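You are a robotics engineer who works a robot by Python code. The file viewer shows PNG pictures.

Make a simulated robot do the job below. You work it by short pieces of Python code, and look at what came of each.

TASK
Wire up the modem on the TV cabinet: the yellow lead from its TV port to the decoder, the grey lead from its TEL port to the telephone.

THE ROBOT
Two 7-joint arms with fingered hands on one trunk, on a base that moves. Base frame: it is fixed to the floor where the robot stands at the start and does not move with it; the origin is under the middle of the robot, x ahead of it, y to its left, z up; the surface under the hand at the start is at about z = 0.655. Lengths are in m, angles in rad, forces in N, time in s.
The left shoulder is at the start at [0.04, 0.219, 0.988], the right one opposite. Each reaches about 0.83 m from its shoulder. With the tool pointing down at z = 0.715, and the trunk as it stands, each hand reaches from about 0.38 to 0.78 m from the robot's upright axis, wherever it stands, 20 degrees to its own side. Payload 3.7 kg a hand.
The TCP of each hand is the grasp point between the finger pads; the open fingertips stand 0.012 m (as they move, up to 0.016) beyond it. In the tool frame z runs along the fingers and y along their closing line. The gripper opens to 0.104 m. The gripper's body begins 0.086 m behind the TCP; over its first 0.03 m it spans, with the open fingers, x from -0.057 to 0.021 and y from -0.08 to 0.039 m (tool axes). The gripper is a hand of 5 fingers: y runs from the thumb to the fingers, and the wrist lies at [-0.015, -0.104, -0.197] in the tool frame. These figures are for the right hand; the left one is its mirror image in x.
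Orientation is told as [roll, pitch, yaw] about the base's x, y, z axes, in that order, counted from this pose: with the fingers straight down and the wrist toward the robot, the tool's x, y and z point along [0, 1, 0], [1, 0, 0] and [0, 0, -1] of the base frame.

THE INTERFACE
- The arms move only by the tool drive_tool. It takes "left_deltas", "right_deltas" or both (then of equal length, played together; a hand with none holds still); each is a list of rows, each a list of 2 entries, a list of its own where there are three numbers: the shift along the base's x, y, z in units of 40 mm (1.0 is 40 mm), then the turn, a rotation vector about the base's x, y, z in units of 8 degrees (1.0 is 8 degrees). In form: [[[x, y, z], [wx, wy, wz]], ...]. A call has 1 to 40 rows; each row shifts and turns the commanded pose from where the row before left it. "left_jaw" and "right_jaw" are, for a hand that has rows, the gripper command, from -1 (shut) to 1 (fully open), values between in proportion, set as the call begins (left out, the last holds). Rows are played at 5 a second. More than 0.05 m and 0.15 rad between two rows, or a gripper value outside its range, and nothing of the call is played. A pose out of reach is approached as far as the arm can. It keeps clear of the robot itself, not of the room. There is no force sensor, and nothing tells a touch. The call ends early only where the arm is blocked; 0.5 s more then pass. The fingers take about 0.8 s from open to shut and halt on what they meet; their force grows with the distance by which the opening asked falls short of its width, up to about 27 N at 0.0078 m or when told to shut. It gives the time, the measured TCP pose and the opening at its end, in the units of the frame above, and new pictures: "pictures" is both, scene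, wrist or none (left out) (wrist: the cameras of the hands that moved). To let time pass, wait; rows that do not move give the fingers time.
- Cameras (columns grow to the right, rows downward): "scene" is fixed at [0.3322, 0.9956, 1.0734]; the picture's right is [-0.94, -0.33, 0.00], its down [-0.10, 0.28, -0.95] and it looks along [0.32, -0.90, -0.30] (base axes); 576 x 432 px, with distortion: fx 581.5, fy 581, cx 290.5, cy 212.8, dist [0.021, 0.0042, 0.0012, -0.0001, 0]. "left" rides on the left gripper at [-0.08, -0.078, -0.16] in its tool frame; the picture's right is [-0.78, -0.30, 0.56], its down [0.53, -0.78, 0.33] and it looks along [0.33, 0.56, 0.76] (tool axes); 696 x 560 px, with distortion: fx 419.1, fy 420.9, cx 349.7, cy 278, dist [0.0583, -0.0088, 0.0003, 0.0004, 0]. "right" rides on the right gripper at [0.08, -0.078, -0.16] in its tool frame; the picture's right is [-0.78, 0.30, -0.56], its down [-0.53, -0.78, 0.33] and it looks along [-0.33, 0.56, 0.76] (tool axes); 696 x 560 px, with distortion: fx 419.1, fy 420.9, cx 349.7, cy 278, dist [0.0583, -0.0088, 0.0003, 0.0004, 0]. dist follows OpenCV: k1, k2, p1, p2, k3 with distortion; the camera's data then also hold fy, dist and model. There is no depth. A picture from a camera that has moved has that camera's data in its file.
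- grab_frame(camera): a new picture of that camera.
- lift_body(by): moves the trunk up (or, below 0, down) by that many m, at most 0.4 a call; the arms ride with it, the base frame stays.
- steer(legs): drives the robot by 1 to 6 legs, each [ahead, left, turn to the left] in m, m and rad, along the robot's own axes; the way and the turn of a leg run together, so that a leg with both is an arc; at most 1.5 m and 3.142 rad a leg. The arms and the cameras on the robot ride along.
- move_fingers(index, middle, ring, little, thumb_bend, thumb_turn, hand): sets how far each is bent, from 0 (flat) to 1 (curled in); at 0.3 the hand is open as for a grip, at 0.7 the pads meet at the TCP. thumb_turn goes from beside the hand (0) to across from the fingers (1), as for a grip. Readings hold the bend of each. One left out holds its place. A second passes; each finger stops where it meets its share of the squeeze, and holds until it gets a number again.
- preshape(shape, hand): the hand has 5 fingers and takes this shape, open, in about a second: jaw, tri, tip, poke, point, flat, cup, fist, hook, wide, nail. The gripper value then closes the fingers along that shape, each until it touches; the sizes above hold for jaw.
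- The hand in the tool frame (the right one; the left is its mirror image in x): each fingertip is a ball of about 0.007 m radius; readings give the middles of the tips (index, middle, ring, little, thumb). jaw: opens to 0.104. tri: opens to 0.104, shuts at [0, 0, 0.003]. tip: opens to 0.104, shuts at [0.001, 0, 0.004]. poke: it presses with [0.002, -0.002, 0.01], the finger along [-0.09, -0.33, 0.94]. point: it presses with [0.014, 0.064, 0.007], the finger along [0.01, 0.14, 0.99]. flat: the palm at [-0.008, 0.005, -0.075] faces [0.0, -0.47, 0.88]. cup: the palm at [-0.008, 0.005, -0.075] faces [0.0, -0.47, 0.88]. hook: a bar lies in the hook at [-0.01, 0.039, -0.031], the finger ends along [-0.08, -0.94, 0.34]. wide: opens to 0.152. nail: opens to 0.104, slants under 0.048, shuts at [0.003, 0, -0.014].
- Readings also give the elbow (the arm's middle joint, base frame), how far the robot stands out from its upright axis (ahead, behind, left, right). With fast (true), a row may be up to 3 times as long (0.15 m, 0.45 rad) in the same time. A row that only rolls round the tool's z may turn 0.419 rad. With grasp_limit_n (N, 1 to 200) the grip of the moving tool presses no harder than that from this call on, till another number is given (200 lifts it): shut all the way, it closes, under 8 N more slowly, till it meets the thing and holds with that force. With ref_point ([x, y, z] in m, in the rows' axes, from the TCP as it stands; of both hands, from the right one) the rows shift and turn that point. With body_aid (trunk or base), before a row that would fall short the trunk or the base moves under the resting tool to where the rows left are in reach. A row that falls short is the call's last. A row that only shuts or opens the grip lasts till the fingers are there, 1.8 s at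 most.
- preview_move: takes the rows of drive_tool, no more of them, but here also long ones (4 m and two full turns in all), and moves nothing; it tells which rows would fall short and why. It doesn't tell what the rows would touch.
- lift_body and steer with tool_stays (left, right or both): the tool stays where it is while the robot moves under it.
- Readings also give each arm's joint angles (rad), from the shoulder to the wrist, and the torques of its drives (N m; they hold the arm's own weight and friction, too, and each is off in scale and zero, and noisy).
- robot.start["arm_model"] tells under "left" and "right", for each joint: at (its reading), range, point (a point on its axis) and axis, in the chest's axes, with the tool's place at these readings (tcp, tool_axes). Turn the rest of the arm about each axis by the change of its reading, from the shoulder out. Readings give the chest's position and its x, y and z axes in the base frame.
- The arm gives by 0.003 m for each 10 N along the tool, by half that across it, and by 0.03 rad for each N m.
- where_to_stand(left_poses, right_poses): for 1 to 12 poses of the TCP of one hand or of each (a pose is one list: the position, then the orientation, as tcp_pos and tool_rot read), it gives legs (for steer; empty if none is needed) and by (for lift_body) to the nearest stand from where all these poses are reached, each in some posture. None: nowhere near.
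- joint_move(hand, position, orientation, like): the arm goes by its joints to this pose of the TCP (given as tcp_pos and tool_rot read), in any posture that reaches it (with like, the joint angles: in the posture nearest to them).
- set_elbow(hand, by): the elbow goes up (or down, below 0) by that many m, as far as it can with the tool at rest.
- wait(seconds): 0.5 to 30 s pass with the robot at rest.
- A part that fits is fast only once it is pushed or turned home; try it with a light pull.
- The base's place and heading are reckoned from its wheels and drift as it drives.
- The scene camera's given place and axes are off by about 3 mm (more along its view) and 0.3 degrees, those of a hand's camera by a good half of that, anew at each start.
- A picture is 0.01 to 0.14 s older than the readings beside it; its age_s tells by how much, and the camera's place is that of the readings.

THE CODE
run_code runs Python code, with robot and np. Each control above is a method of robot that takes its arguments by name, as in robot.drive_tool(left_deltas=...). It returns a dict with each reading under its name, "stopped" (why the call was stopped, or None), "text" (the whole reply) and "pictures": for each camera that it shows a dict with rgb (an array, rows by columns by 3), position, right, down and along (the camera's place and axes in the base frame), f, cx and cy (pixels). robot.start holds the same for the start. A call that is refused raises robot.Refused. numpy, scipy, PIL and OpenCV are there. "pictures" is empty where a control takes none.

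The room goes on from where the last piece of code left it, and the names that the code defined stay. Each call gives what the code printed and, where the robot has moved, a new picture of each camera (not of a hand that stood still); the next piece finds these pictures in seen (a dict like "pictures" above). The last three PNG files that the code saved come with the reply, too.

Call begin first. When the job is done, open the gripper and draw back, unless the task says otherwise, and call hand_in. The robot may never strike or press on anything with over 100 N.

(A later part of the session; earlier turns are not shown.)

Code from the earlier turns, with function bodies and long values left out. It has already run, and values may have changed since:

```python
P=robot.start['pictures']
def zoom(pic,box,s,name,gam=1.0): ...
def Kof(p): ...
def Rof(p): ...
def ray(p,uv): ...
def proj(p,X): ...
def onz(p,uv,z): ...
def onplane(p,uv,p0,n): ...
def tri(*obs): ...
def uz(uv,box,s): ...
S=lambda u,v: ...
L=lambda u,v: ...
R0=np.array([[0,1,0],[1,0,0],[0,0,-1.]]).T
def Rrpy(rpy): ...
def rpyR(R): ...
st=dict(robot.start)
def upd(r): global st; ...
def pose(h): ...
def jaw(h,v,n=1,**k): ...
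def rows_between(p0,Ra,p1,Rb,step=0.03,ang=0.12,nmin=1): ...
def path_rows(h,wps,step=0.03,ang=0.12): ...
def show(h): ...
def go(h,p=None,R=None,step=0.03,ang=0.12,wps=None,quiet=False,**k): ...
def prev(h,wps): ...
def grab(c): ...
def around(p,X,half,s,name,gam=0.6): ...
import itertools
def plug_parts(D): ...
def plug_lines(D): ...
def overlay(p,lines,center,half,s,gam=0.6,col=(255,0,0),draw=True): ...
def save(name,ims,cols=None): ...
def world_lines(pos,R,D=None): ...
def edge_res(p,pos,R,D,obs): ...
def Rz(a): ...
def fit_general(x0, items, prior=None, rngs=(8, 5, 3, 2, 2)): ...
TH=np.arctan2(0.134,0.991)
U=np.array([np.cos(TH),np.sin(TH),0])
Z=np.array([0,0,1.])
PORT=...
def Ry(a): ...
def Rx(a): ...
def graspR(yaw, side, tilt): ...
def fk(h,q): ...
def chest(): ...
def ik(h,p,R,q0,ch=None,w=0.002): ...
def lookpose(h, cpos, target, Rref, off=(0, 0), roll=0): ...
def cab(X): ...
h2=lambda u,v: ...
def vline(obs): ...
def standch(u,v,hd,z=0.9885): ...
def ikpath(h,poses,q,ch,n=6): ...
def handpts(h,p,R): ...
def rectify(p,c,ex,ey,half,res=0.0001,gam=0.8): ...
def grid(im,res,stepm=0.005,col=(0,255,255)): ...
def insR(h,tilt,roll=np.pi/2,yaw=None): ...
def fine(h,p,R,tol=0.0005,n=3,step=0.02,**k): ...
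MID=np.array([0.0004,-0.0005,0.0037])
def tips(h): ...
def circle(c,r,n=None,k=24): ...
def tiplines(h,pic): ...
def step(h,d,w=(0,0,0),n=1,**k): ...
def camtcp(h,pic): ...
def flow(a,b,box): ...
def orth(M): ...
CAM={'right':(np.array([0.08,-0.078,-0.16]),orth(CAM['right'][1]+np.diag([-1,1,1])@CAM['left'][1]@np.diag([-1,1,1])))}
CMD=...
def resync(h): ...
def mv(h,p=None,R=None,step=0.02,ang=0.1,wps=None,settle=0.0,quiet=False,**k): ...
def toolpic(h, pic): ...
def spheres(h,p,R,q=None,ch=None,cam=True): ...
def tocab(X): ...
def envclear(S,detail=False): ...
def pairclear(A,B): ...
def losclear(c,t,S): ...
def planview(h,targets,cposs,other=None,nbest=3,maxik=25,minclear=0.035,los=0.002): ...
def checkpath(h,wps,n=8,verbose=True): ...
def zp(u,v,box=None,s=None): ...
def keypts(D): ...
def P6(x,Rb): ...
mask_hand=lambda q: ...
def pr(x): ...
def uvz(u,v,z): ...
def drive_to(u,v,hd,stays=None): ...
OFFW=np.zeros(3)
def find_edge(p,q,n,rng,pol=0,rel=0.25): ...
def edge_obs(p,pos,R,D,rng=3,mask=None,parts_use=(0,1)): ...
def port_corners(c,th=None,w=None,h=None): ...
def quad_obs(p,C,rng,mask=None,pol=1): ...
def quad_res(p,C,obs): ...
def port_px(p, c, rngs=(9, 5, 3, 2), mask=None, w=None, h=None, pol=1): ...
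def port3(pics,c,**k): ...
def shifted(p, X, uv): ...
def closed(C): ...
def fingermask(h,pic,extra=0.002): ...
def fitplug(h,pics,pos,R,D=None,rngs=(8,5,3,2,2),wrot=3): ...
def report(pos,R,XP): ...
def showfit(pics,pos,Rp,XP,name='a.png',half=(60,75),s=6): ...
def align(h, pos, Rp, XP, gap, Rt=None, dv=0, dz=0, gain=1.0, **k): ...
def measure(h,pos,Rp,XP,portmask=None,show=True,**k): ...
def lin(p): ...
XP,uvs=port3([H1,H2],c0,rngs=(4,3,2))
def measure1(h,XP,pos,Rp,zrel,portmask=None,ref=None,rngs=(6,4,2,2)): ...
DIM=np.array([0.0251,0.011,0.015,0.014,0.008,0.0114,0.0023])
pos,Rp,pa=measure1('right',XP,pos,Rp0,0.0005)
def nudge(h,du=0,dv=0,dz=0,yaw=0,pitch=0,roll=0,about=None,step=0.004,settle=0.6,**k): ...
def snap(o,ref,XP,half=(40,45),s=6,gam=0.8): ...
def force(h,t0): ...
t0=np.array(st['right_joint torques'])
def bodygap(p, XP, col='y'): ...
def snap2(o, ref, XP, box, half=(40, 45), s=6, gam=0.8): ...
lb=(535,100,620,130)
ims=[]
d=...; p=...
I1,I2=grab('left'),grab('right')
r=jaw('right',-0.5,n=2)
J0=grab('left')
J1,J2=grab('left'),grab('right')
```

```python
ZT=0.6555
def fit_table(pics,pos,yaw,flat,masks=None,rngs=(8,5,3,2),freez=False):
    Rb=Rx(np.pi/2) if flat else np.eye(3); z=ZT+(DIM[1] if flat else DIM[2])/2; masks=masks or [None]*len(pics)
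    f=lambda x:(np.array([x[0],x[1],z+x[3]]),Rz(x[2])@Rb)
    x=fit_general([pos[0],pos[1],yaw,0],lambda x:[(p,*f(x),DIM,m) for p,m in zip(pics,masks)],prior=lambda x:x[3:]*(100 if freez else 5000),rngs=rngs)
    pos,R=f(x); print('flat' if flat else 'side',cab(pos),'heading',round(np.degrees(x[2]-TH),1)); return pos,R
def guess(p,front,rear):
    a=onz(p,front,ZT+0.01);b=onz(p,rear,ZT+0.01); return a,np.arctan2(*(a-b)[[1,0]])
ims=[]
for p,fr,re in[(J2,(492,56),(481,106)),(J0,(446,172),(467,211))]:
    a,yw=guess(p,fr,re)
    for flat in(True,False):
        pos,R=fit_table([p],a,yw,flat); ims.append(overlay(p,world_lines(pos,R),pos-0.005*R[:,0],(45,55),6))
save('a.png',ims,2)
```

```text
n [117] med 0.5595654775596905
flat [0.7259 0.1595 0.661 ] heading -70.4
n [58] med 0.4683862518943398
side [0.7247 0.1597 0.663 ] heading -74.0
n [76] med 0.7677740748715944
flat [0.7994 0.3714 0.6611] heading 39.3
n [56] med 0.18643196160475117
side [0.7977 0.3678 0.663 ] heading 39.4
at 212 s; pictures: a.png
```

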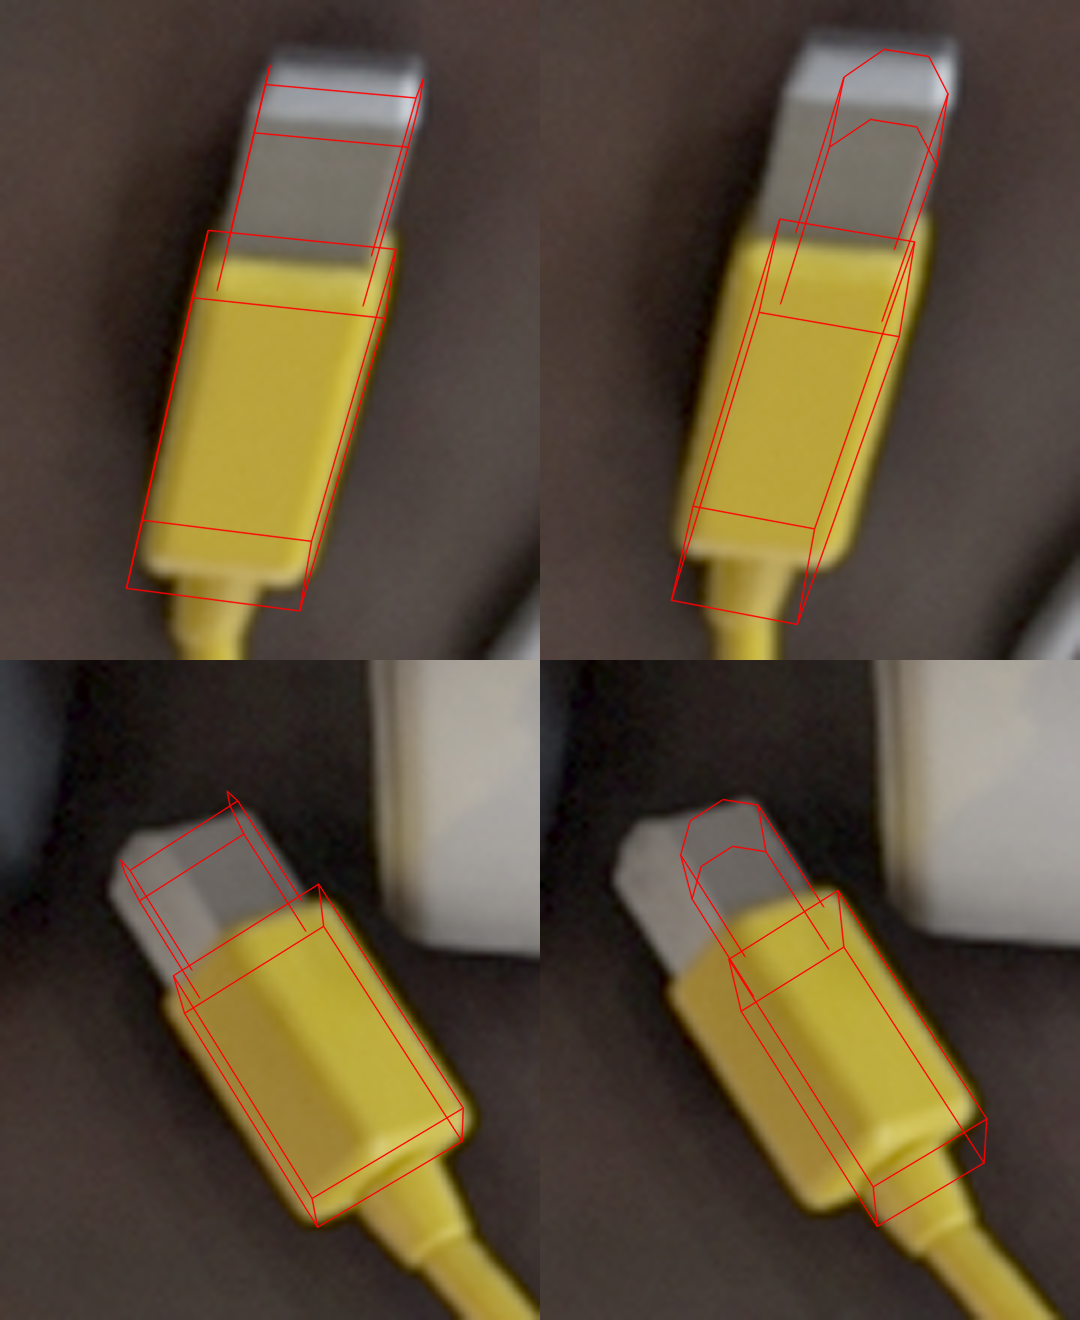

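```python
def plug_parts(D):
    L_,W,H,l,w,h,c=D; b=0.0013
    body=[]
    for sx,sy,sz in itertools.product([-1,1],repeat=3):
        for k in range(3):
            v=np.array([L_/2-b,W/2-b,H/2-b]); v[k]+=b
            body.append(v*[sx,sy,sz]-[L_/2,0,0])
        body.append((np.array([L_/2,W/2,H/2])-b*0.42)*[sx,sy,sz]-[L_/2,0,0])
    nose=[]
    for sy,sz in itertools.product([-1,1],repeat=2):
        nose+=[[0,sy*w/2,sz*h/2],[l-c,sy*w/2,sz*h/2],[l,sy*(w/2-c),sz*(h/2-0.0003)]]
    boot=[[-L_-t,rr*np.cos(a),rr*np.sin(a)] for t,rr in[(0,0.004),(0.009,0.003),(0.014,0.002)] for a in np.arange(8)*np.pi/4]
    return [np.array(body),np.array(nose),np.array(boot)]
R_=P['right']
print('knob',cab(onz(R_,(243,488),0.25)),'ball',cab(onz(R_,(370,553),0.08)),'box',[cab(onz(R_,(338,517),z)) for z in(0.2,0.35,0.5)],'door',cab(onz(R_,(205,470),0.42)))
y1p,y1R=fit_table([J2],*guess(J2,(492,56),(481,106)),True)
tl=np.radians(24); hd=np.arctan2(y1R[1,0],y1R[0,0])
for (u,v,h_) in[(0.10,-0.05,-10),(0.10,-0.10,-10),(0.10,-0.02,-20)]:
    ch=standch(u,v,np.radians(h_)); print(u,v,h_)
    ps=[(ch[0]+ch[1]@[0.5,0.25,-0.12],ch[1]@R0),(y1p,graspR(hd,-1,tl)),(uvz(0.6,0.0,0.75),graspR(hd,-1,tl)),(PORT['LAN']-0.015*U,graspR(TH,-1,tl))]
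    for q,e in ikpath('left',ps,np.array([1.3,1.0,-0.9,1.9,1.2,-1.5,0.7]),ch,8): print('   ',q.round(2),round(e,4),cab(ch[0]+ch[1]@fk('left',q)[2][3]).round(2))
```

```text
knob [ 0.396  -0.4912  0.25  ] ball [ 0.3341 -0.9365  0.08  ] box [array([ 0.3884, -0.7454,  0.2   ]), array([ 0.3837, -0.6485,  0.35  ]), array([ 0.379 , -0.5515,  0.5   ])] door [ 0.3997 -0.3602  0.42  ]
n [118] med 0.5930505347304091
flat [0.7259 0.1595 0.6609] heading -70.1
0.1 -0.05 -10
    [ 1.29  0.98 -0.95  1.98  1.06 -1.57  0.85] 0.0 [0.4  0.38 0.95]
    [ 0.78  0.98 -0.96  1.62  0.68 -0.89  1.37] 0.0 [0.36 0.38 0.86]
    [ 0.88  0.75 -1.    2.18  0.48 -1.59  1.76] 0.0 [0.4  0.33 0.84]
    [ 1.12  0.19 -0.97  0.94  0.16 -1.82  2.32] 0.0 [0.47 0.15 0.86]
0.1 -0.1 -10
    [ 1.29  0.98 -0.95  1.98  1.06 -1.57  0.85] 0.0 [0.4  0.33 0.95]
    [ 0.76  1.08 -0.96  1.57  0.8  -0.79  1.26] 0.0 [0.34 0.36 0.88]
    [ 0.83  0.93 -0.96  2.23  0.55 -1.47  1.74] 0.0 [0.37 0.32 0.86]
    [ 1.09  0.33 -0.97  1.06  0.21 -1.82  2.29] 0.0 [0.46 0.15 0.86]
0.1 -0.02 -20
    [ 1.29  0.98 -0.95  1.98  1.06 -1.57  0.85] 0.0 [0.47 0.35 0.95]
    [ 0.68  1.21 -0.98  1.78  0.62 -0.86  1.63] 0.0 [0.39 0.42 0.9 ]
    [ 0.85  0.89 -1.    2.28  0.48 -1.65  1.92] 0.0 [0.45 0.34 0.86]
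    [ 1.06  0.4  -0.96  1.14  0.24 -1.95  2.42] 0.0 [0.5  0.18 0.85]
at 212 s; pictures: none, as the robot has not moved
```

```python
def home(h,z=0.90):
    c,C=chest(); hd_=st['robot x, y, heading'][2]; s=1 if h=='left' else -1
    return np.array([c[0],c[1],z])+Rz(hd_)@[0.47,s*0.24,0],Rz(hd_)@R0
for h in('left','right'):
    a,A=CMD[h]; p,R=home(h); wps=[(np.array([a[0]-0.03,a[1],0.88]),None),(p,R)]
    ok,me,mo=checkpath(h,wps)
    if ok and me>0.03 and mo>0.03: mv(h,wps=wps,step=0.03)
    else: raise SystemExit
def legs_to(pts):
    x,y,h=st['robot x, y, heading']; legs=[]
    for u,v,hd in pts:
        t=uvz(u,v,0)[:2]+OFFW[:2]; d=Rz(-h)[:2,:2]@(t-[x,y])
        if np.linalg.norm(d)>0.004: legs.append([float(d[0]),float(d[1]),0.0]); x,y=t
        if hd is not None:
            a=TH+np.radians(hd)-h
            if abs(a)>0.01: legs.append([0.0,0.0,float(a)]); h+=a
    return legs
def drive(pts,**k):
    r=upd(robot.steer(legs=legs_to(pts),**k)); t=r['text']; upd(robot.wait(seconds=0.5))
    if 'cut short' in t or 'bump' in t: print(t[-300:])
    for hh in('left','right'): resync(hh)
    print('base',cab([*st['robot x, y, heading'][:2],0]),np.degrees(st['robot x, y, heading'][2]-TH),st['chest position']); return r
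r=drive([(0.06,0.28,None),(0.06,-0.07,-10),(0.105,-0.07,None)])
```

```text
path env 0.122 other 0.156 ik 0.0000 [ 1.39  0.99 -0.94  2.06  1.15 -1.67  0.91] every row is in reach
left at [0.5539 0.5799 0.8982] lag mm(u,v,z) [-0.5  1.9 -1.8] rot [ 0.   0.  -0.1] q [ 1.61  1.06 -1.23  2.08  1.22 -1.53  0.97] w 0.0201
path env 0.066 other 0.277 ik 0.0000 [ 1.35  0.98 -0.91  2.07 -2.01  1.69 -2.23] every row is in reach
right at [0.5924 0.1028 0.9015] lag mm(u,v,z) [4.3 2.4 1.5] rot [ 0.2 -0.2 -0.1] q [ 1.37  0.97 -0.92  2.07 -2.    1.69 -2.22] w 0.0265
base [ 0.1076 -0.0773  0.    ] -9.706007677957535 [0.1173, -0.0625, 0.9863]
at 227 s; pictures: scene, right, left
```

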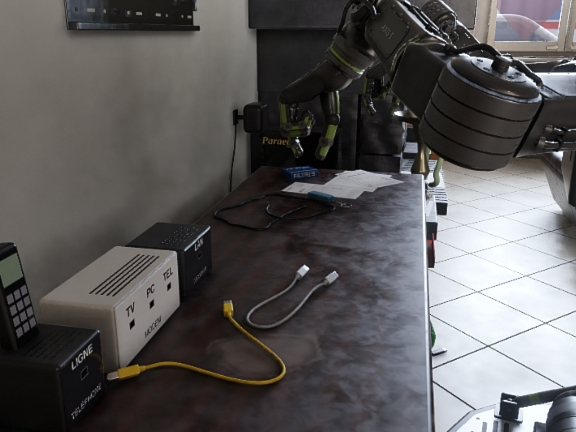

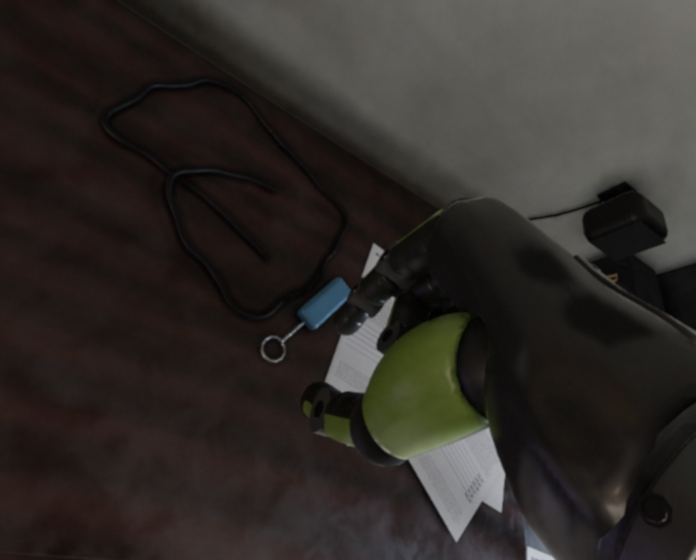

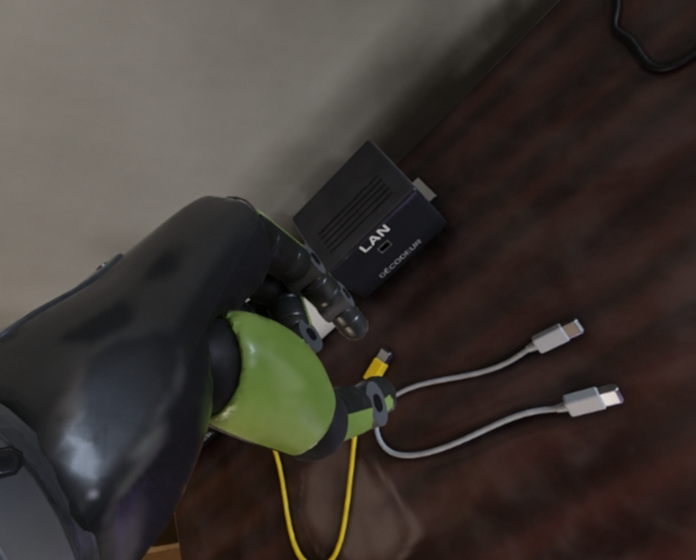

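```python
def midof(h): return MID*[1 if h=='right' else -1,1,1]
def grasp_pose(h,pos,R,tl,back=0.0145):
    hd=np.arctan2(R[1,0],R[0,0]); Rg=graspR(hd,1 if h=='right' else -1,tl)
    c=pos-back*Rz(hd)[:,0]; c[2]=ZT+0.0078; return c-Rg@midof(h),Rg
r=jaw('left',-0.45,n=2); print(r['left_width'])
pg,Rg=grasp_pose('left',y1p,y1R,tl)
wps=[(pg+0.09*Z,Rg),(pg+0.03*Z,Rg)]
ok,me,mo=checkpath('left',wps); print(envclear(spheres('left',pg,Rg),True))
if ok:
    mv('left',wps=wps[:1],step=0.025,settle=0.6); K0=grab('left')
    mv('left',wps=wps[1:],step=0.015,settle=0.6); K1=grab('left')
    y1p,y1R=fit_table([K1],y1p,hd,True,[fingermask('left',K1)],rngs=(14,10,6,3,2))
    save('a.png',overlay(K1,world_lines(y1p,y1R)+tiplines('left',K1),y1p,(80,80),6))
```

```text
0.0272
path env 0.028 other 0.291 ik 0.0000 [ 1.11  1.19 -1.35  1.69  0.85 -0.77  1.43] every row is in reach
{'top': -0.002, 'modem': 0.039, 'dec': 0.065, 'phone': 0.144, 'handset': 0.188, 'wall': 0.179, 'shelf': 0.385}
left at [0.7212 0.176  0.7552] lag mm(u,v,z) [ 0.4  1.  -1.3] rot [0.  0.3 0.2] q [ 1.18  1.23 -1.26  1.76  0.97 -0.92  1.34] w 0.0272
left at [0.7207 0.1762 0.6955] lag mm(u,v,z) [-0.1  1.1 -1. ] rot [0.  0.3 0.2] q [ 1.1   1.19 -1.35  1.7   0.86 -0.78  1.43] w 0.0272
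n [71] med 0.2669410952226985
flat [0.7249 0.154  0.661 ] heading -67.9
at 233 s; pictures: scene, left, a.png
```

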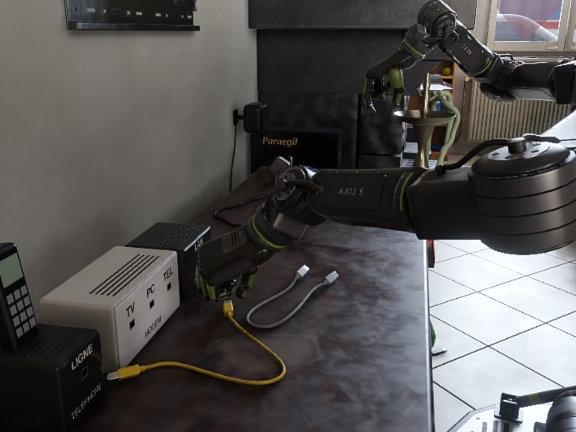

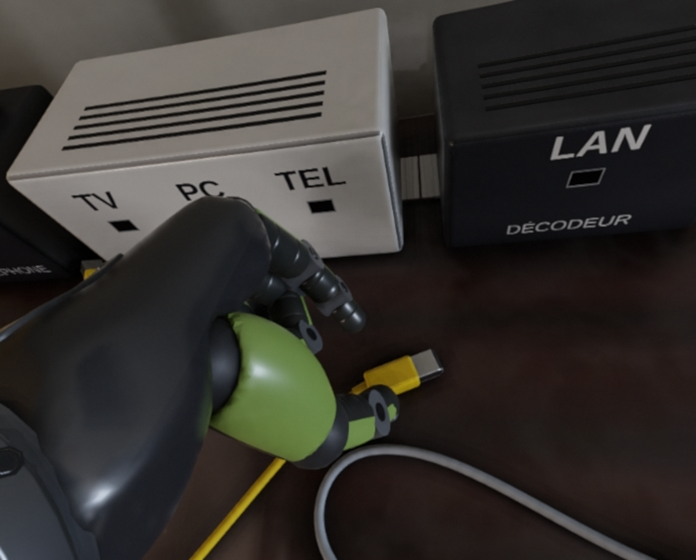

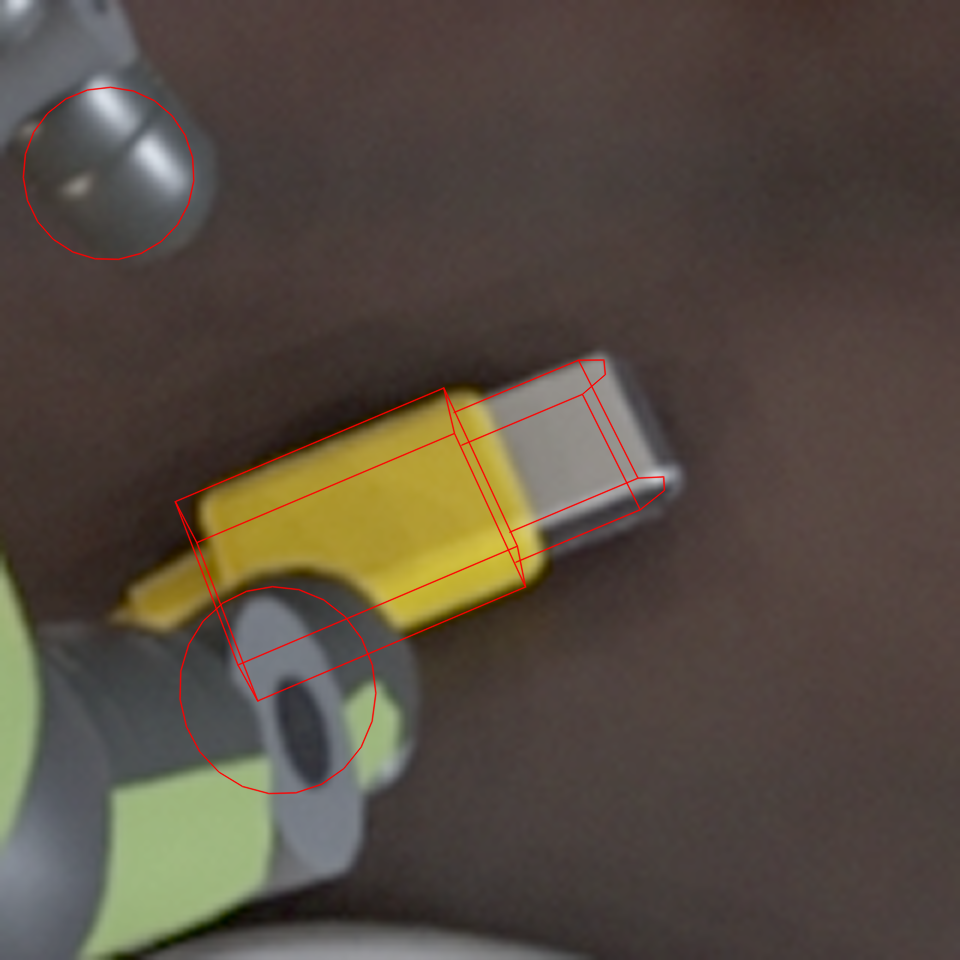

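```python
ims=[]
for h,pic in[('left',K1),('right',grab('right'))]:
    tp=toolpic(h,pic); F=np.array(st[h+'_fingertips']); print(F[[0,4]])
    ims.append(overlay(tp,[circle(F[0],0.007,F[0]-tp['position']),circle(F[4],0.008,F[4]-tp['position'])],(F[0]+F[4])/2,(50,70),7))
save('a.png',ims)
```

```text
[[-0.0003  0.0213  0.0042]
 [ 0.0001 -0.023   0.003 ]]
[[-0.0003  0.0196  0.0042]
 [ 0.0002 -0.0203  0.0031]]
at 233 s; pictures: a.png
```

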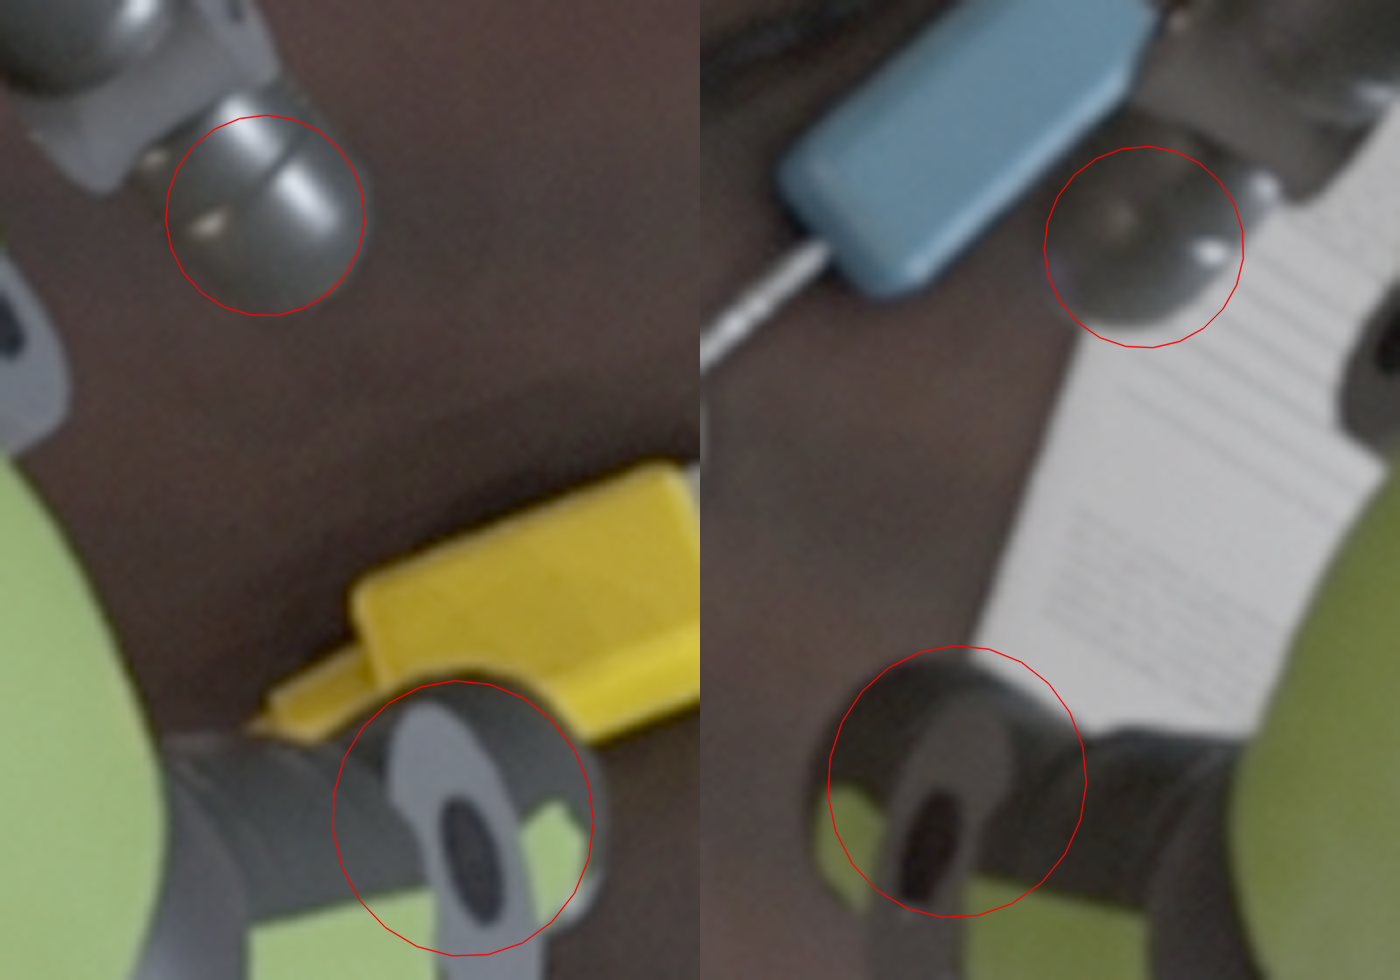

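```python
def cmdpic(h,pic):
    p,R=CMD[h]; cp,cR=CAM[h]; C=R@cR; q=dict(pic); q.update(position=p+R@cp,right=C[:,0],down=C[:,1],along=C[:,2]); return q
def rebias(h,d): CMD[h]=(CMD[h][0]+uvz(*d)*1e-3,CMD[h][1])
rebias('left',(0.1,1.0,-1.1))
def cmask(h,pic):
    sv=(st[h+'_tcp_pos'],st[h+'_tool_rot']); st[h+'_tcp_pos']=list(CMD[h][0]); st[h+'_tool_rot']=list(rpyR(CMD[h][1])); m=fingermask(h,pic); st[h+'_tcp_pos'],st[h+'_tool_rot']=sv; return m
k1=cmdpic('left',K1)
a,yw=guess(k1,uz((505,460),(318,294),6) if False else tuple(proj(K1,y1p+0.002*y1R[:,0]+0.0045*Z)[0]),tuple(proj(K1,y1p-0.023*y1R[:,0]+0.0045*Z)[0]))
y1p,y1R=fit_table([k1],a,yw,True,[cmask('left',k1)],rngs=(3,2,2))
im1=overlay(k1,world_lines(y1p,y1R),y1p,(60,60),6)
pg,Rg=grasp_pose('left',y1p,y1R,tl)
def descend(h,pg,Rg,dzs=(0.003,0.002,0.001,0.0,-0.001,-0.002)):
    mv(h,pg+0.008*Z,Rg,step=0.006,settle=0.5); mv(h,pg+0.005*Z,Rg,settle=0.5,quiet=True); t0=np.array(st[h+'_joint torques'])
    for dz in dzs:
        mv(h,pg+dz*Z,Rg,settle=0.5,quiet=True); F=force(h,t0); print('  dz',dz,'F',F,'z',st[h+'_tcp_pos'][2],tips(h)[[0,4],2])
        if F[2]<-1.8: break
    return dz
dz=descend('left',pg,Rg)
K2=cmdpic('left',grab('left'))
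save('a.png',[im1,overlay(K2,world_lines(y1p,y1R),y1p-0.008*y1R[:,0],(60,60),6)])
```

```text
n [72] med 0.42394067098972243
flat [0.7259 0.1537 0.661 ] heading -68.9
left at [0.7198 0.1675 0.6751] lag mm(u,v,z) [-0.7 -1.7  0.6] rot [-0.1  0.3 -0.2] q [ 1.06  1.16 -1.35  1.69  0.78 -0.77  1.51] w 0.0272
  dz 0.003 F [-0.4  0.1  0.3] z 0.6701 [0.6663 0.6675]
  dz 0.002 F [ 0.3 -0.3 -0.2] z 0.6673 [0.6635 0.6647]
  dz 0.001 F [-0.2 -0.1 -0. ] z 0.6671 [0.6633 0.6644]
  dz 0.0 F [-0.2 -0.4 -2.2] z 0.6669 [0.6631 0.6642]
at 239 s; pictures: scene, left, a.png
```

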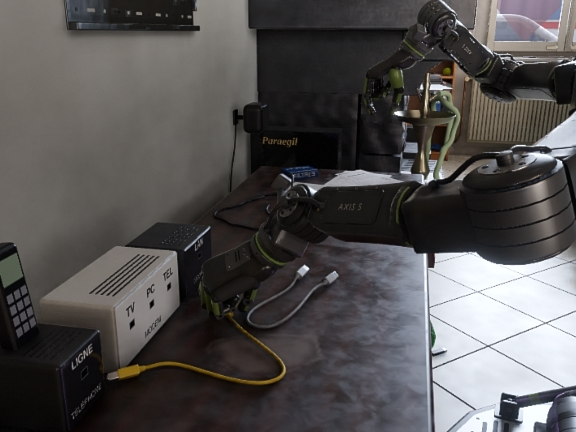

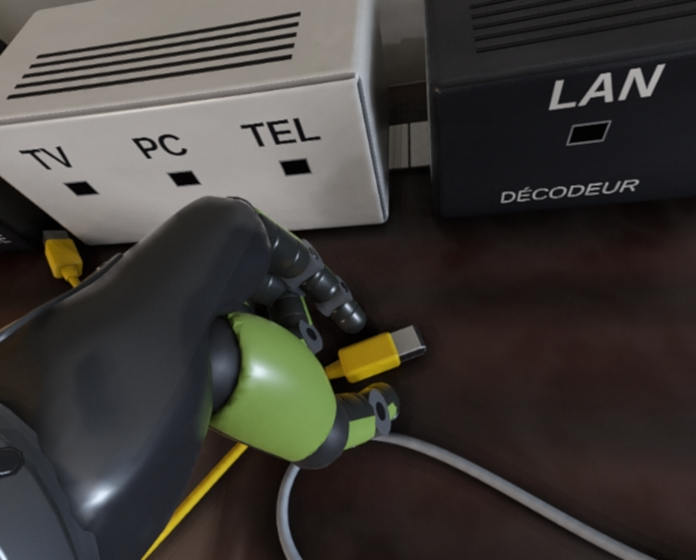

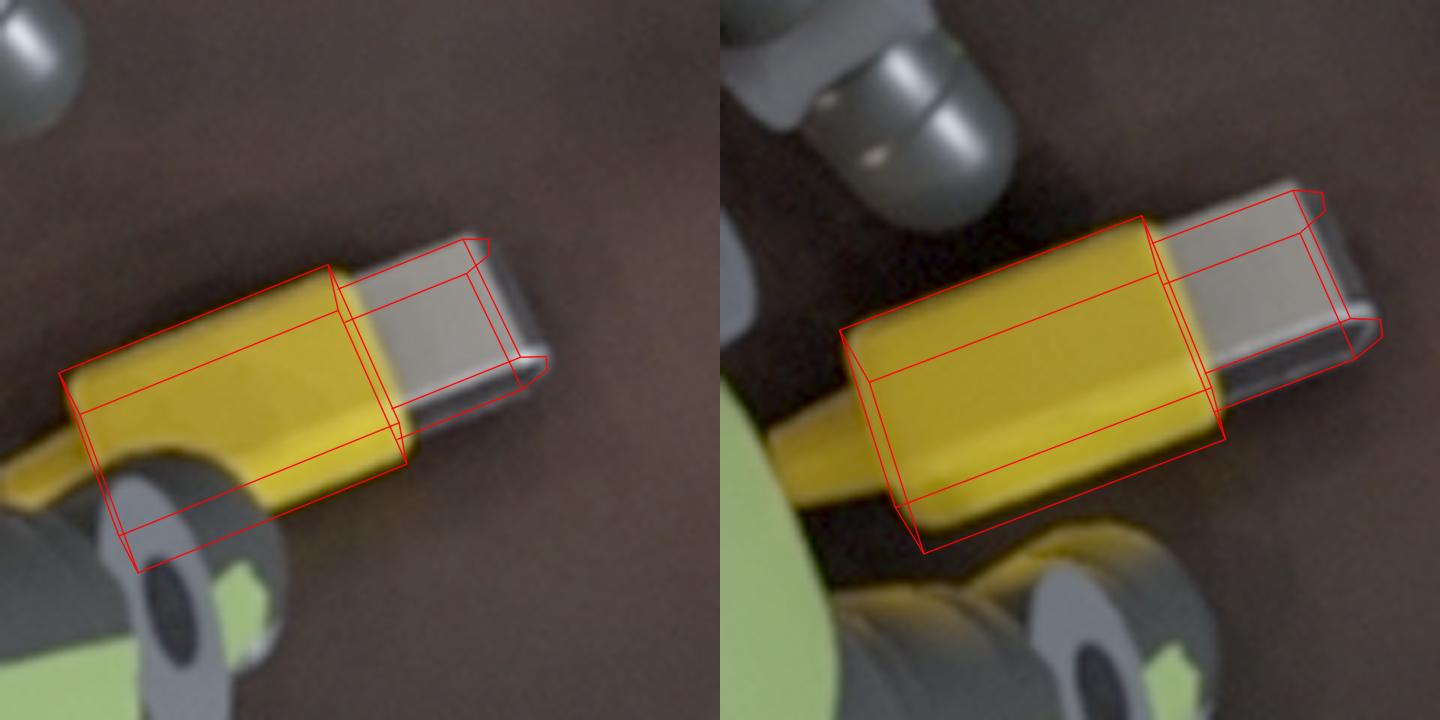

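```python
mv('left',CMD['left'][0]+0.0007*Z,None,settle=0.5,quiet=True)
r=jaw('left',-1,n=5,grasp_limit_n=14); print(r['left_width'],r['left_fingertips'],r['left_bend'])
K3=grab('left')
mv('left',CMD['left'][0]+0.035*Z,None,step=0.007,settle=0.5); print(st['left_fingertips'])
K4=grab('left')
save('a.png',[overlay(toolpic('left',d),[],MID,(70,60),5) for d in(K3,K4)])
```

```text
0.0113 [[-0.0012, 0.0116, 0.0045], [0.0091, -0.0028, -0.0547], [0.0235, -0.0071, -0.0634], [0.0357, -0.0079, -0.0681], [0.0006, -0.0134, 0.0032]] [0.67, 0.98, 1.0, 1.0, 0.66, 1.0]
left at [0.7206 0.1681 0.7018] lag mm(u,v,z) [ 0.1 -1.1 -0.4] rot [-0.   0.3 -0.1] q [ 1.1   1.18 -1.32  1.72  0.84 -0.83  1.46] w 0.0096
[[-0.0012, 0.0116, 0.0045], [0.008, -0.0013, -0.0587], [0.0252, -0.0038, -0.0656], [0.0366, -0.0052, -0.0711], [0.0006, -0.0134, 0.0032]]
at 244 s; pictures: scene, left, a.png
```

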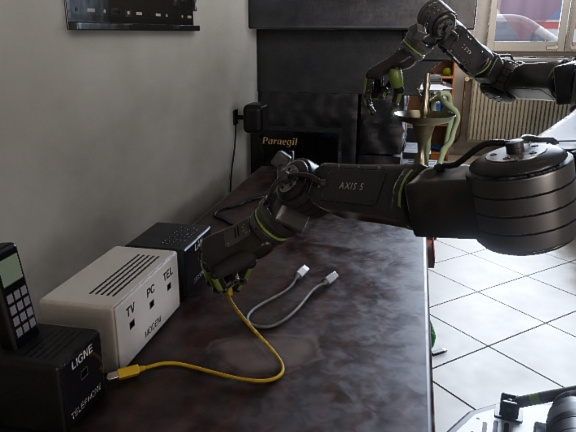

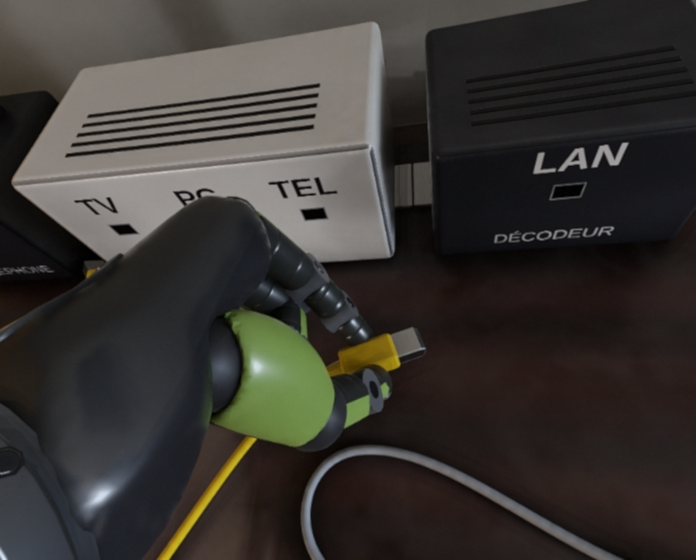

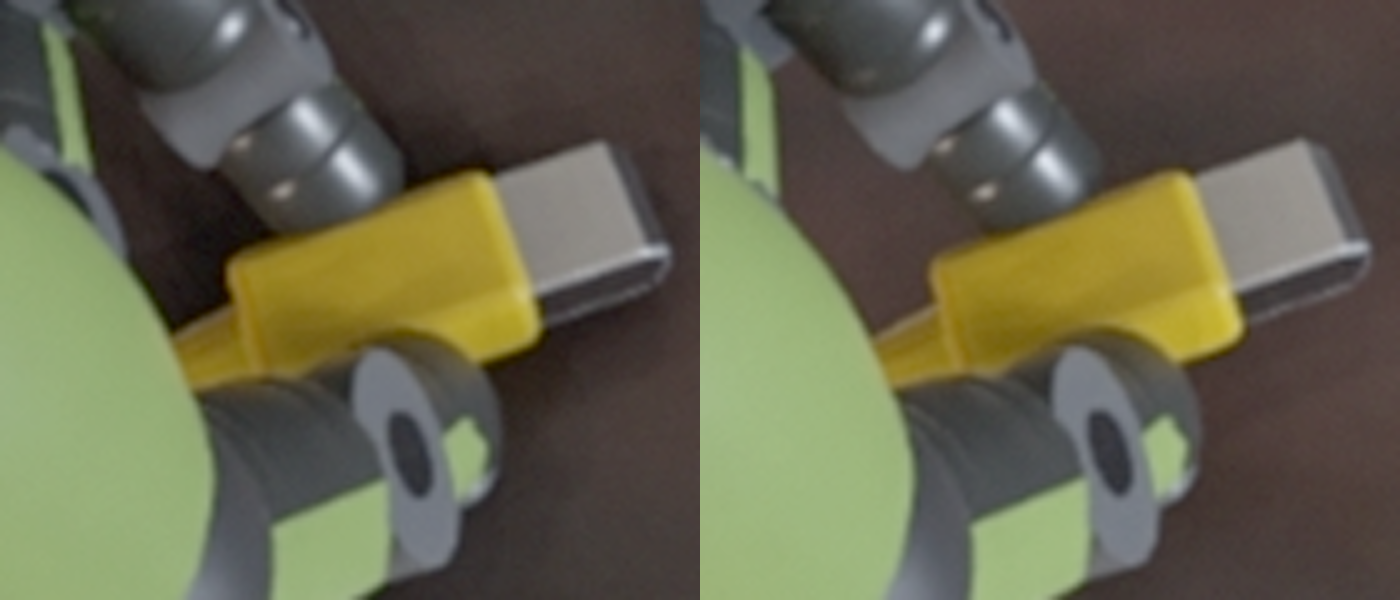

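```python
Rd=graspR(TH+np.radians(-80),-1,tl)
wps=[(uvz(0.68,0.14,0.78),None),(uvz(0.58,-0.04,0.80),Rd)]
ok,me,mo=checkpath('left',wps)
if ok and mo>0.05: mv('left',wps=wps,step=0.012,settle=1)
```

```text
path env 0.043 other 0.212 ik 0.0000 [ 1.28  0.88 -1.29  2.27  0.76 -1.45  1.84] every row is in reach
left at [ 0.581  -0.0408  0.8001] lag mm(u,v,z) [ 1.  -0.8  0.1] rot [0.1 0.1 0.1] q [ 1.3   0.87 -1.31  2.28  0.77 -1.46  1.85] w 0.0096
at 251 s; pictures: scene, left
```

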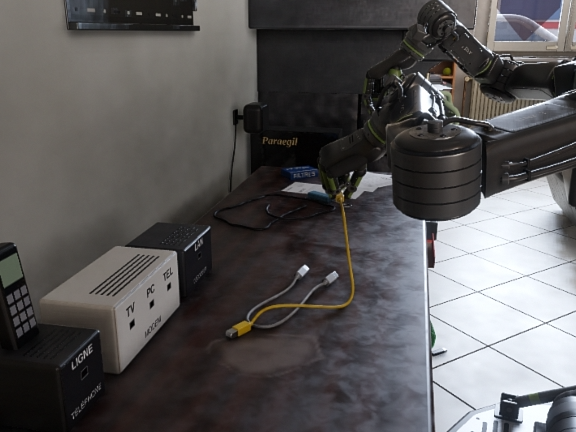

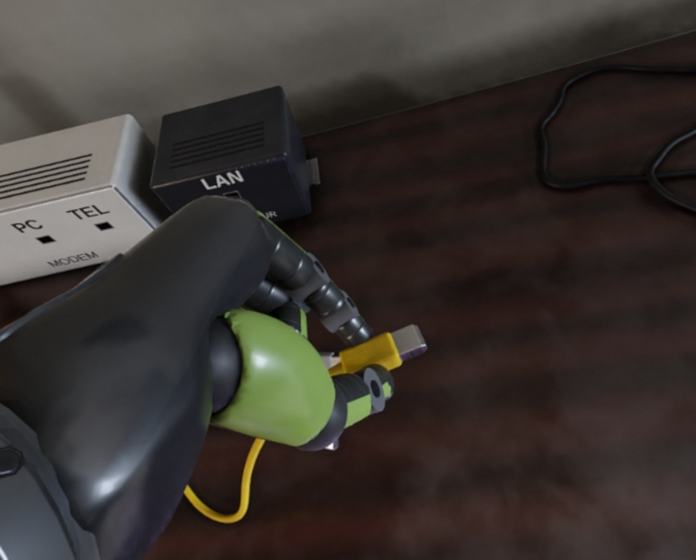

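```python
cL=tri((K1,(586,178)),(K2,(588,132)),(K4,(568,191)),(P['scene'],uz((599,227),(0,180),3)))[0]; print(cab(cL))
cL=onz(K2,(588,132),0.706); print(cab(cL),cab(onz(K1,(586,178),0.706)),cab(onz(K4,(568,191),0.706)))
print('TEL',cab(onz(K2,(296,167),0.706)),'TV',cab(onz(K2,(80,188),0.706)))
cL=uvz(0.802,cab(onplane(K2,(588,132),uvz(0.802,0,0),U))[1],0.706); print(cab(cL))
RU=graspR(TH,-1,tl)
pIL=cL-0.0145*U+0.002*Z-RU@midof('left')
wps=[(uvz(0.68,0.04,0.78),graspR(TH-0.3,-1,tl)),(pIL-0.06*U+0.02*Z,RU),(pIL-0.05*U,RU)]
ok,me,mo=checkpath('left',wps)
qI,e=ik('left',pIL,RU,np.array([1.1,0.3,-0.97,1.0,0.2,-1.8,2.3])); SI=spheres('left',pIL,RU,qI); print(qI,e,envclear(SI,True))
if ok and mo>0.05:
    mv('left',wps=wps,step=0.012,ang=0.07,settle=1)
    vs=planview('right',[cL-0.004*U],[uvz(u,v,z) for u,v,z in[(0.68,-0.10,0.76),(0.66,-0.12,0.78),(0.64,-0.10,0.76),(0.62,-0.12,0.78),(0.70,-0.14,0.78),(0.65,-0.16,0.80)]],other=np.vstack([spheres('left',pIL-0.02*U,RU,qI)]),nbest=8,maxik=60)
```

```text
[0.802  0.0669 0.7086]
[0.805  0.0671 0.706 ] [0.8026 0.065  0.706 ] [0.8053 0.0652 0.706 ]
TEL [0.8039 0.198  0.706 ] TV [0.8037 0.3199 0.706 ]
[0.802  0.0684 0.706 ]
path env 0.042 other 0.216 ik 0.0000 [ 1.29  0.48 -1.46  1.37  0.68 -1.89  2.68] every row is in reach
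[ 1.0962  0.2926 -0.9713  1.0787  0.1997 -1.8646  2.3175] 3.5028728011706084e-06 {'top': 0.042, 'modem': 0.048, 'dec': 0.003, 'phone': 0.269, 'handset': 0.295, 'wall': 0.124, 'shelf': 0.507}
left at [0.7346 0.0671 0.7109] lag mm(u,v,z) [-1.  -1.9 -0.3] rot [ 0.2  0.1 -0. ] q [ 1.26  0.48 -1.42  1.38  0.64 -1.92  2.67] w 0.0094
view [ 0.62 -0.12  0.78] (0.5, -0.3) tcp [ 0.8  -0.09  0.71] cost 1.37 [ 1.2   0.12 -1.53  0.88 -2.44 -0.01 -2.63] clear 0.037 0.078
view [ 0.62 -0.12  0.78] (0.55, 0) tcp [ 0.8  -0.07  0.74] cost 1.51 [ 1.13  0.05 -1.44  0.74 -2.55 -0.31 -2.48] clear 0.053 0.067
view [ 0.62 -0.12  0.78] (0.25, -0.3) tcp [ 0.8  -0.07  0.73] cost 1.59 [ 1.46  0.01 -2.01  0.81 -2.61 -0.14 -2.4 ] clear 0.037 0.05
view [ 0.62 -0.12  0.78] (0.5, -0.3) tcp [ 0.81 -0.08  0.75] cost 1.61 [ 1.23  0.12 -1.49  0.93 -2.6  -0.01 -2.82] clear 0.066 0.054
17 candidates
at 257 s; pictures: scene, left
```

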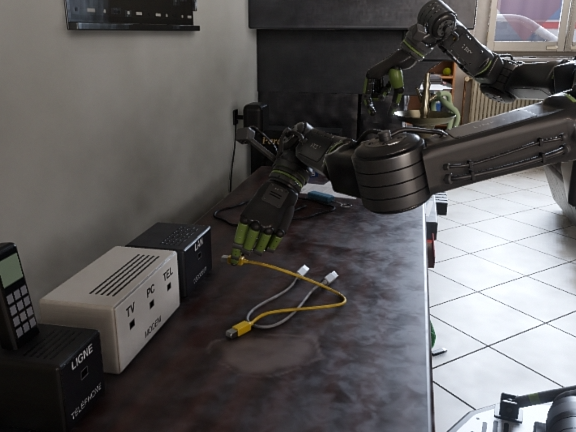

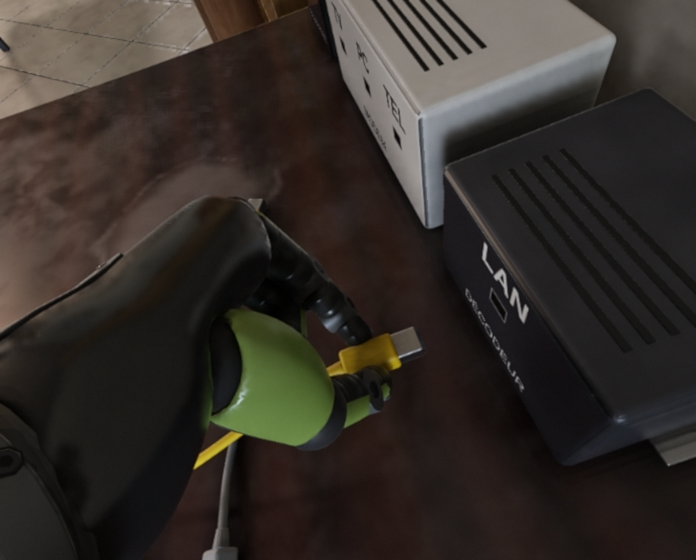

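```python
pV,RV,qV=vs[1]
wps=[(pV+uvz(-0.06,-0.10,0.08),RV),(pV,RV)]
ok,me,mo=checkpath('right',wps)
if ok and me>0.03 and mo>0.04:
    mv('right',wps=wps,step=0.025,ang=0.08,settle=1)
    M1,M2=grab('left'),grab('right')
    save('a.png',[overlay(m,[closed(port_corners(cL))],cL-0.025*U,(80,70),5) for m in(M1,M2)])
```

```text
path env 0.053 other 0.065 ik 0.0000 [ 1.15  0.06 -1.49  0.74 -2.45 -0.32 -2.54] every row is in reach
right at [ 0.8026 -0.0679  0.7411] lag mm(u,v,z) [-0.4 -2.6  0.7] rot [-0.   0.1 -0.1] q [ 1.18  0.08 -1.56  0.77 -2.29 -0.33 -2.62] w 0.0265
at 264 s; pictures: scene, right, a.png
```

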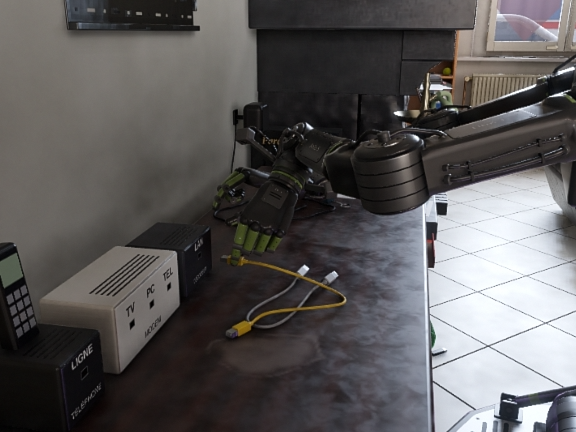

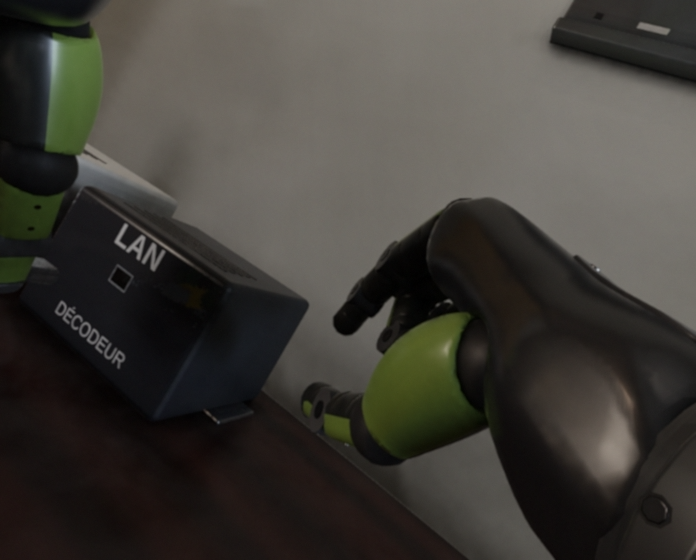

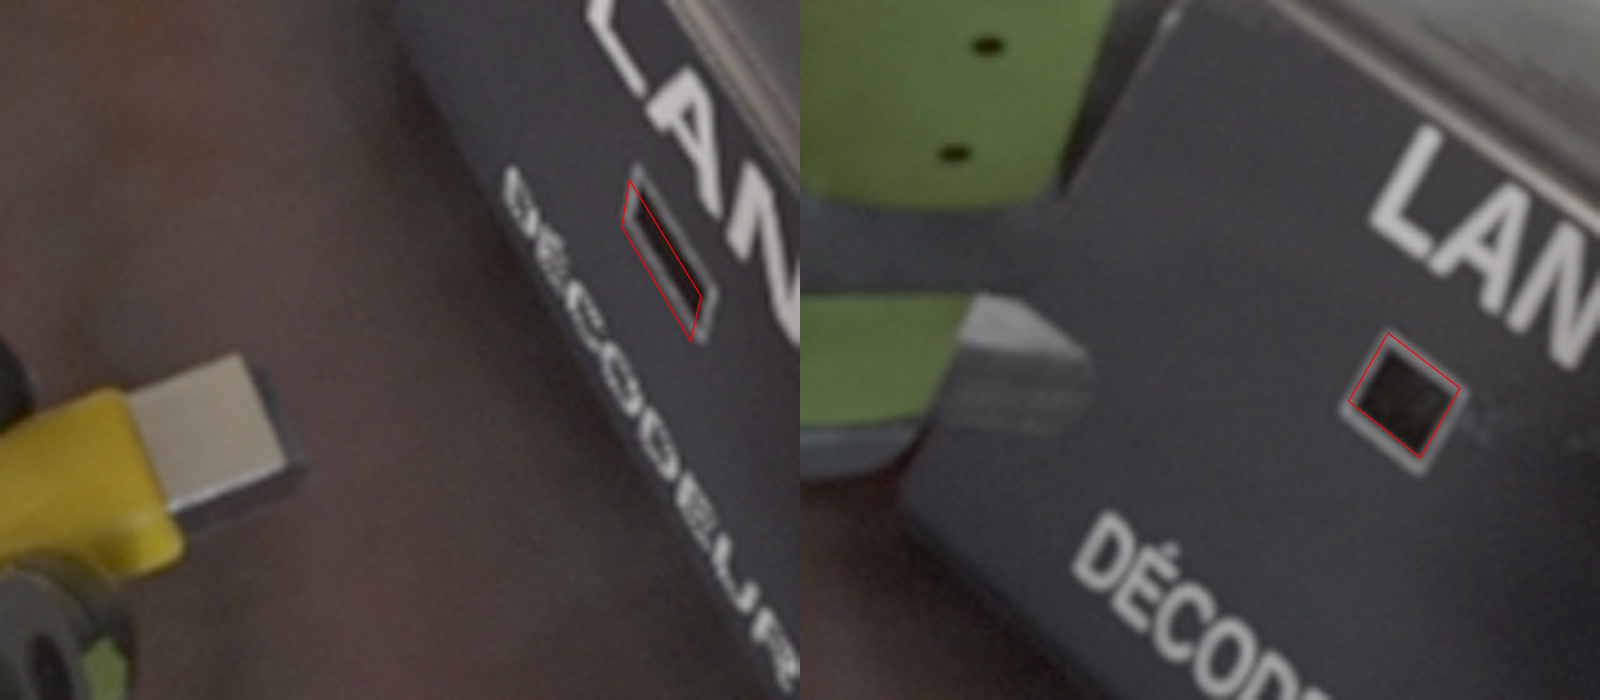

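```python
for ang_ in(17,13,9):
    dR=Rz(np.radians(ang_)); p2=cL+dR@(pV-cL)+uvz(-0.0,-0.005,0); R2=Rz(np.radians(8))@dR@RV
    cpos=p2+dR@RV@CAM['right'][0]; p2=cpos-R2@CAM['right'][0]
    ok,me,mo=checkpath('right',[(p2,R2)]); print(ang_,cab(cpos),cab(p2),envclear(spheres('right',p2,R2),True),pairclear(spheres('right',p2,R2),SI))
    if ok and me>0.02:
        mv('right',p2,R2,step=0.015,ang=0.06,settle=1); break
M1,M2=grab('left'),grab('right')
save('a.png',[overlay(m,[closed(port_corners(cL))],cL-0.025*U,(85,70),5) for m in(M1,M2)])
```

```text
path env 0.028 other 0.069 ik 0.0544 [ 1.27 -0.2  -2.02  0.13 -2.55 -0.93 -1.93] right hand would fall short: row 1 (row 1: joint 4 at its end (1 is at the shoulder); short by 0.023 m and 0.279 rad; no clear posture reaches the last pose from here; it does with the base 0.1 m ahead and 0.0 to the left and the trunk moved by -0.15; with body_aid the robot looks for a place from which the rows are in reach)
17 [ 0.683 -0.17   0.78 ] [ 0.8258 -0.043   0.7404] {'top': 0.059, 'modem': 0.182, 'dec': 0.028, 'phone': 0.405, 'handset': 0.425, 'wall': 0.065, 'shelf': 0.665} 0.06169163603909074
path env 0.030 other 0.068 ik 0.0378 [ 1.26 -0.2  -2.    0.13 -2.54 -0.89 -1.95] right hand would fall short: row 1 (row 1: the arm is stretched; short by 0.016 m and 0.209 rad; no clear posture reaches the last pose from here; it does with the base 0.1 m ahead and 0.0 to the left; with body_aid the robot looks for a place from which the rows are in reach)
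13 [ 0.6671 -0.1611  0.78  ] [ 0.8183 -0.0444  0.7404] {'top': 0.059, 'modem': 0.184, 'dec': 0.03, 'phone': 0.407, 'handset': 0.427, 'wall': 0.075, 'shelf': 0.667} 0.05838603468890413
path env 0.031 other 0.067 ik 0.0214 [ 1.24 -0.21 -1.98  0.13 -2.52 -0.85 -1.98] right hand would fall short: row 1 (row 1: the arm is stretched; short by 0.01 m and 0.122 rad; the last pose is in reach with the trunk moved by -0.1 m; with body_aid the robot looks for a place from which the rows are in reach)
9 [ 0.6517 -0.1512  0.78  ] [ 0.8108 -0.0452  0.7404] {'top': 0.059, 'modem': 0.185, 'dec': 0.031, 'phone': 0.408, 'handset': 0.429, 'wall': 0.086, 'shelf': 0.668} 0.055108011232489165
at 264 s; pictures: scene, a.png
```

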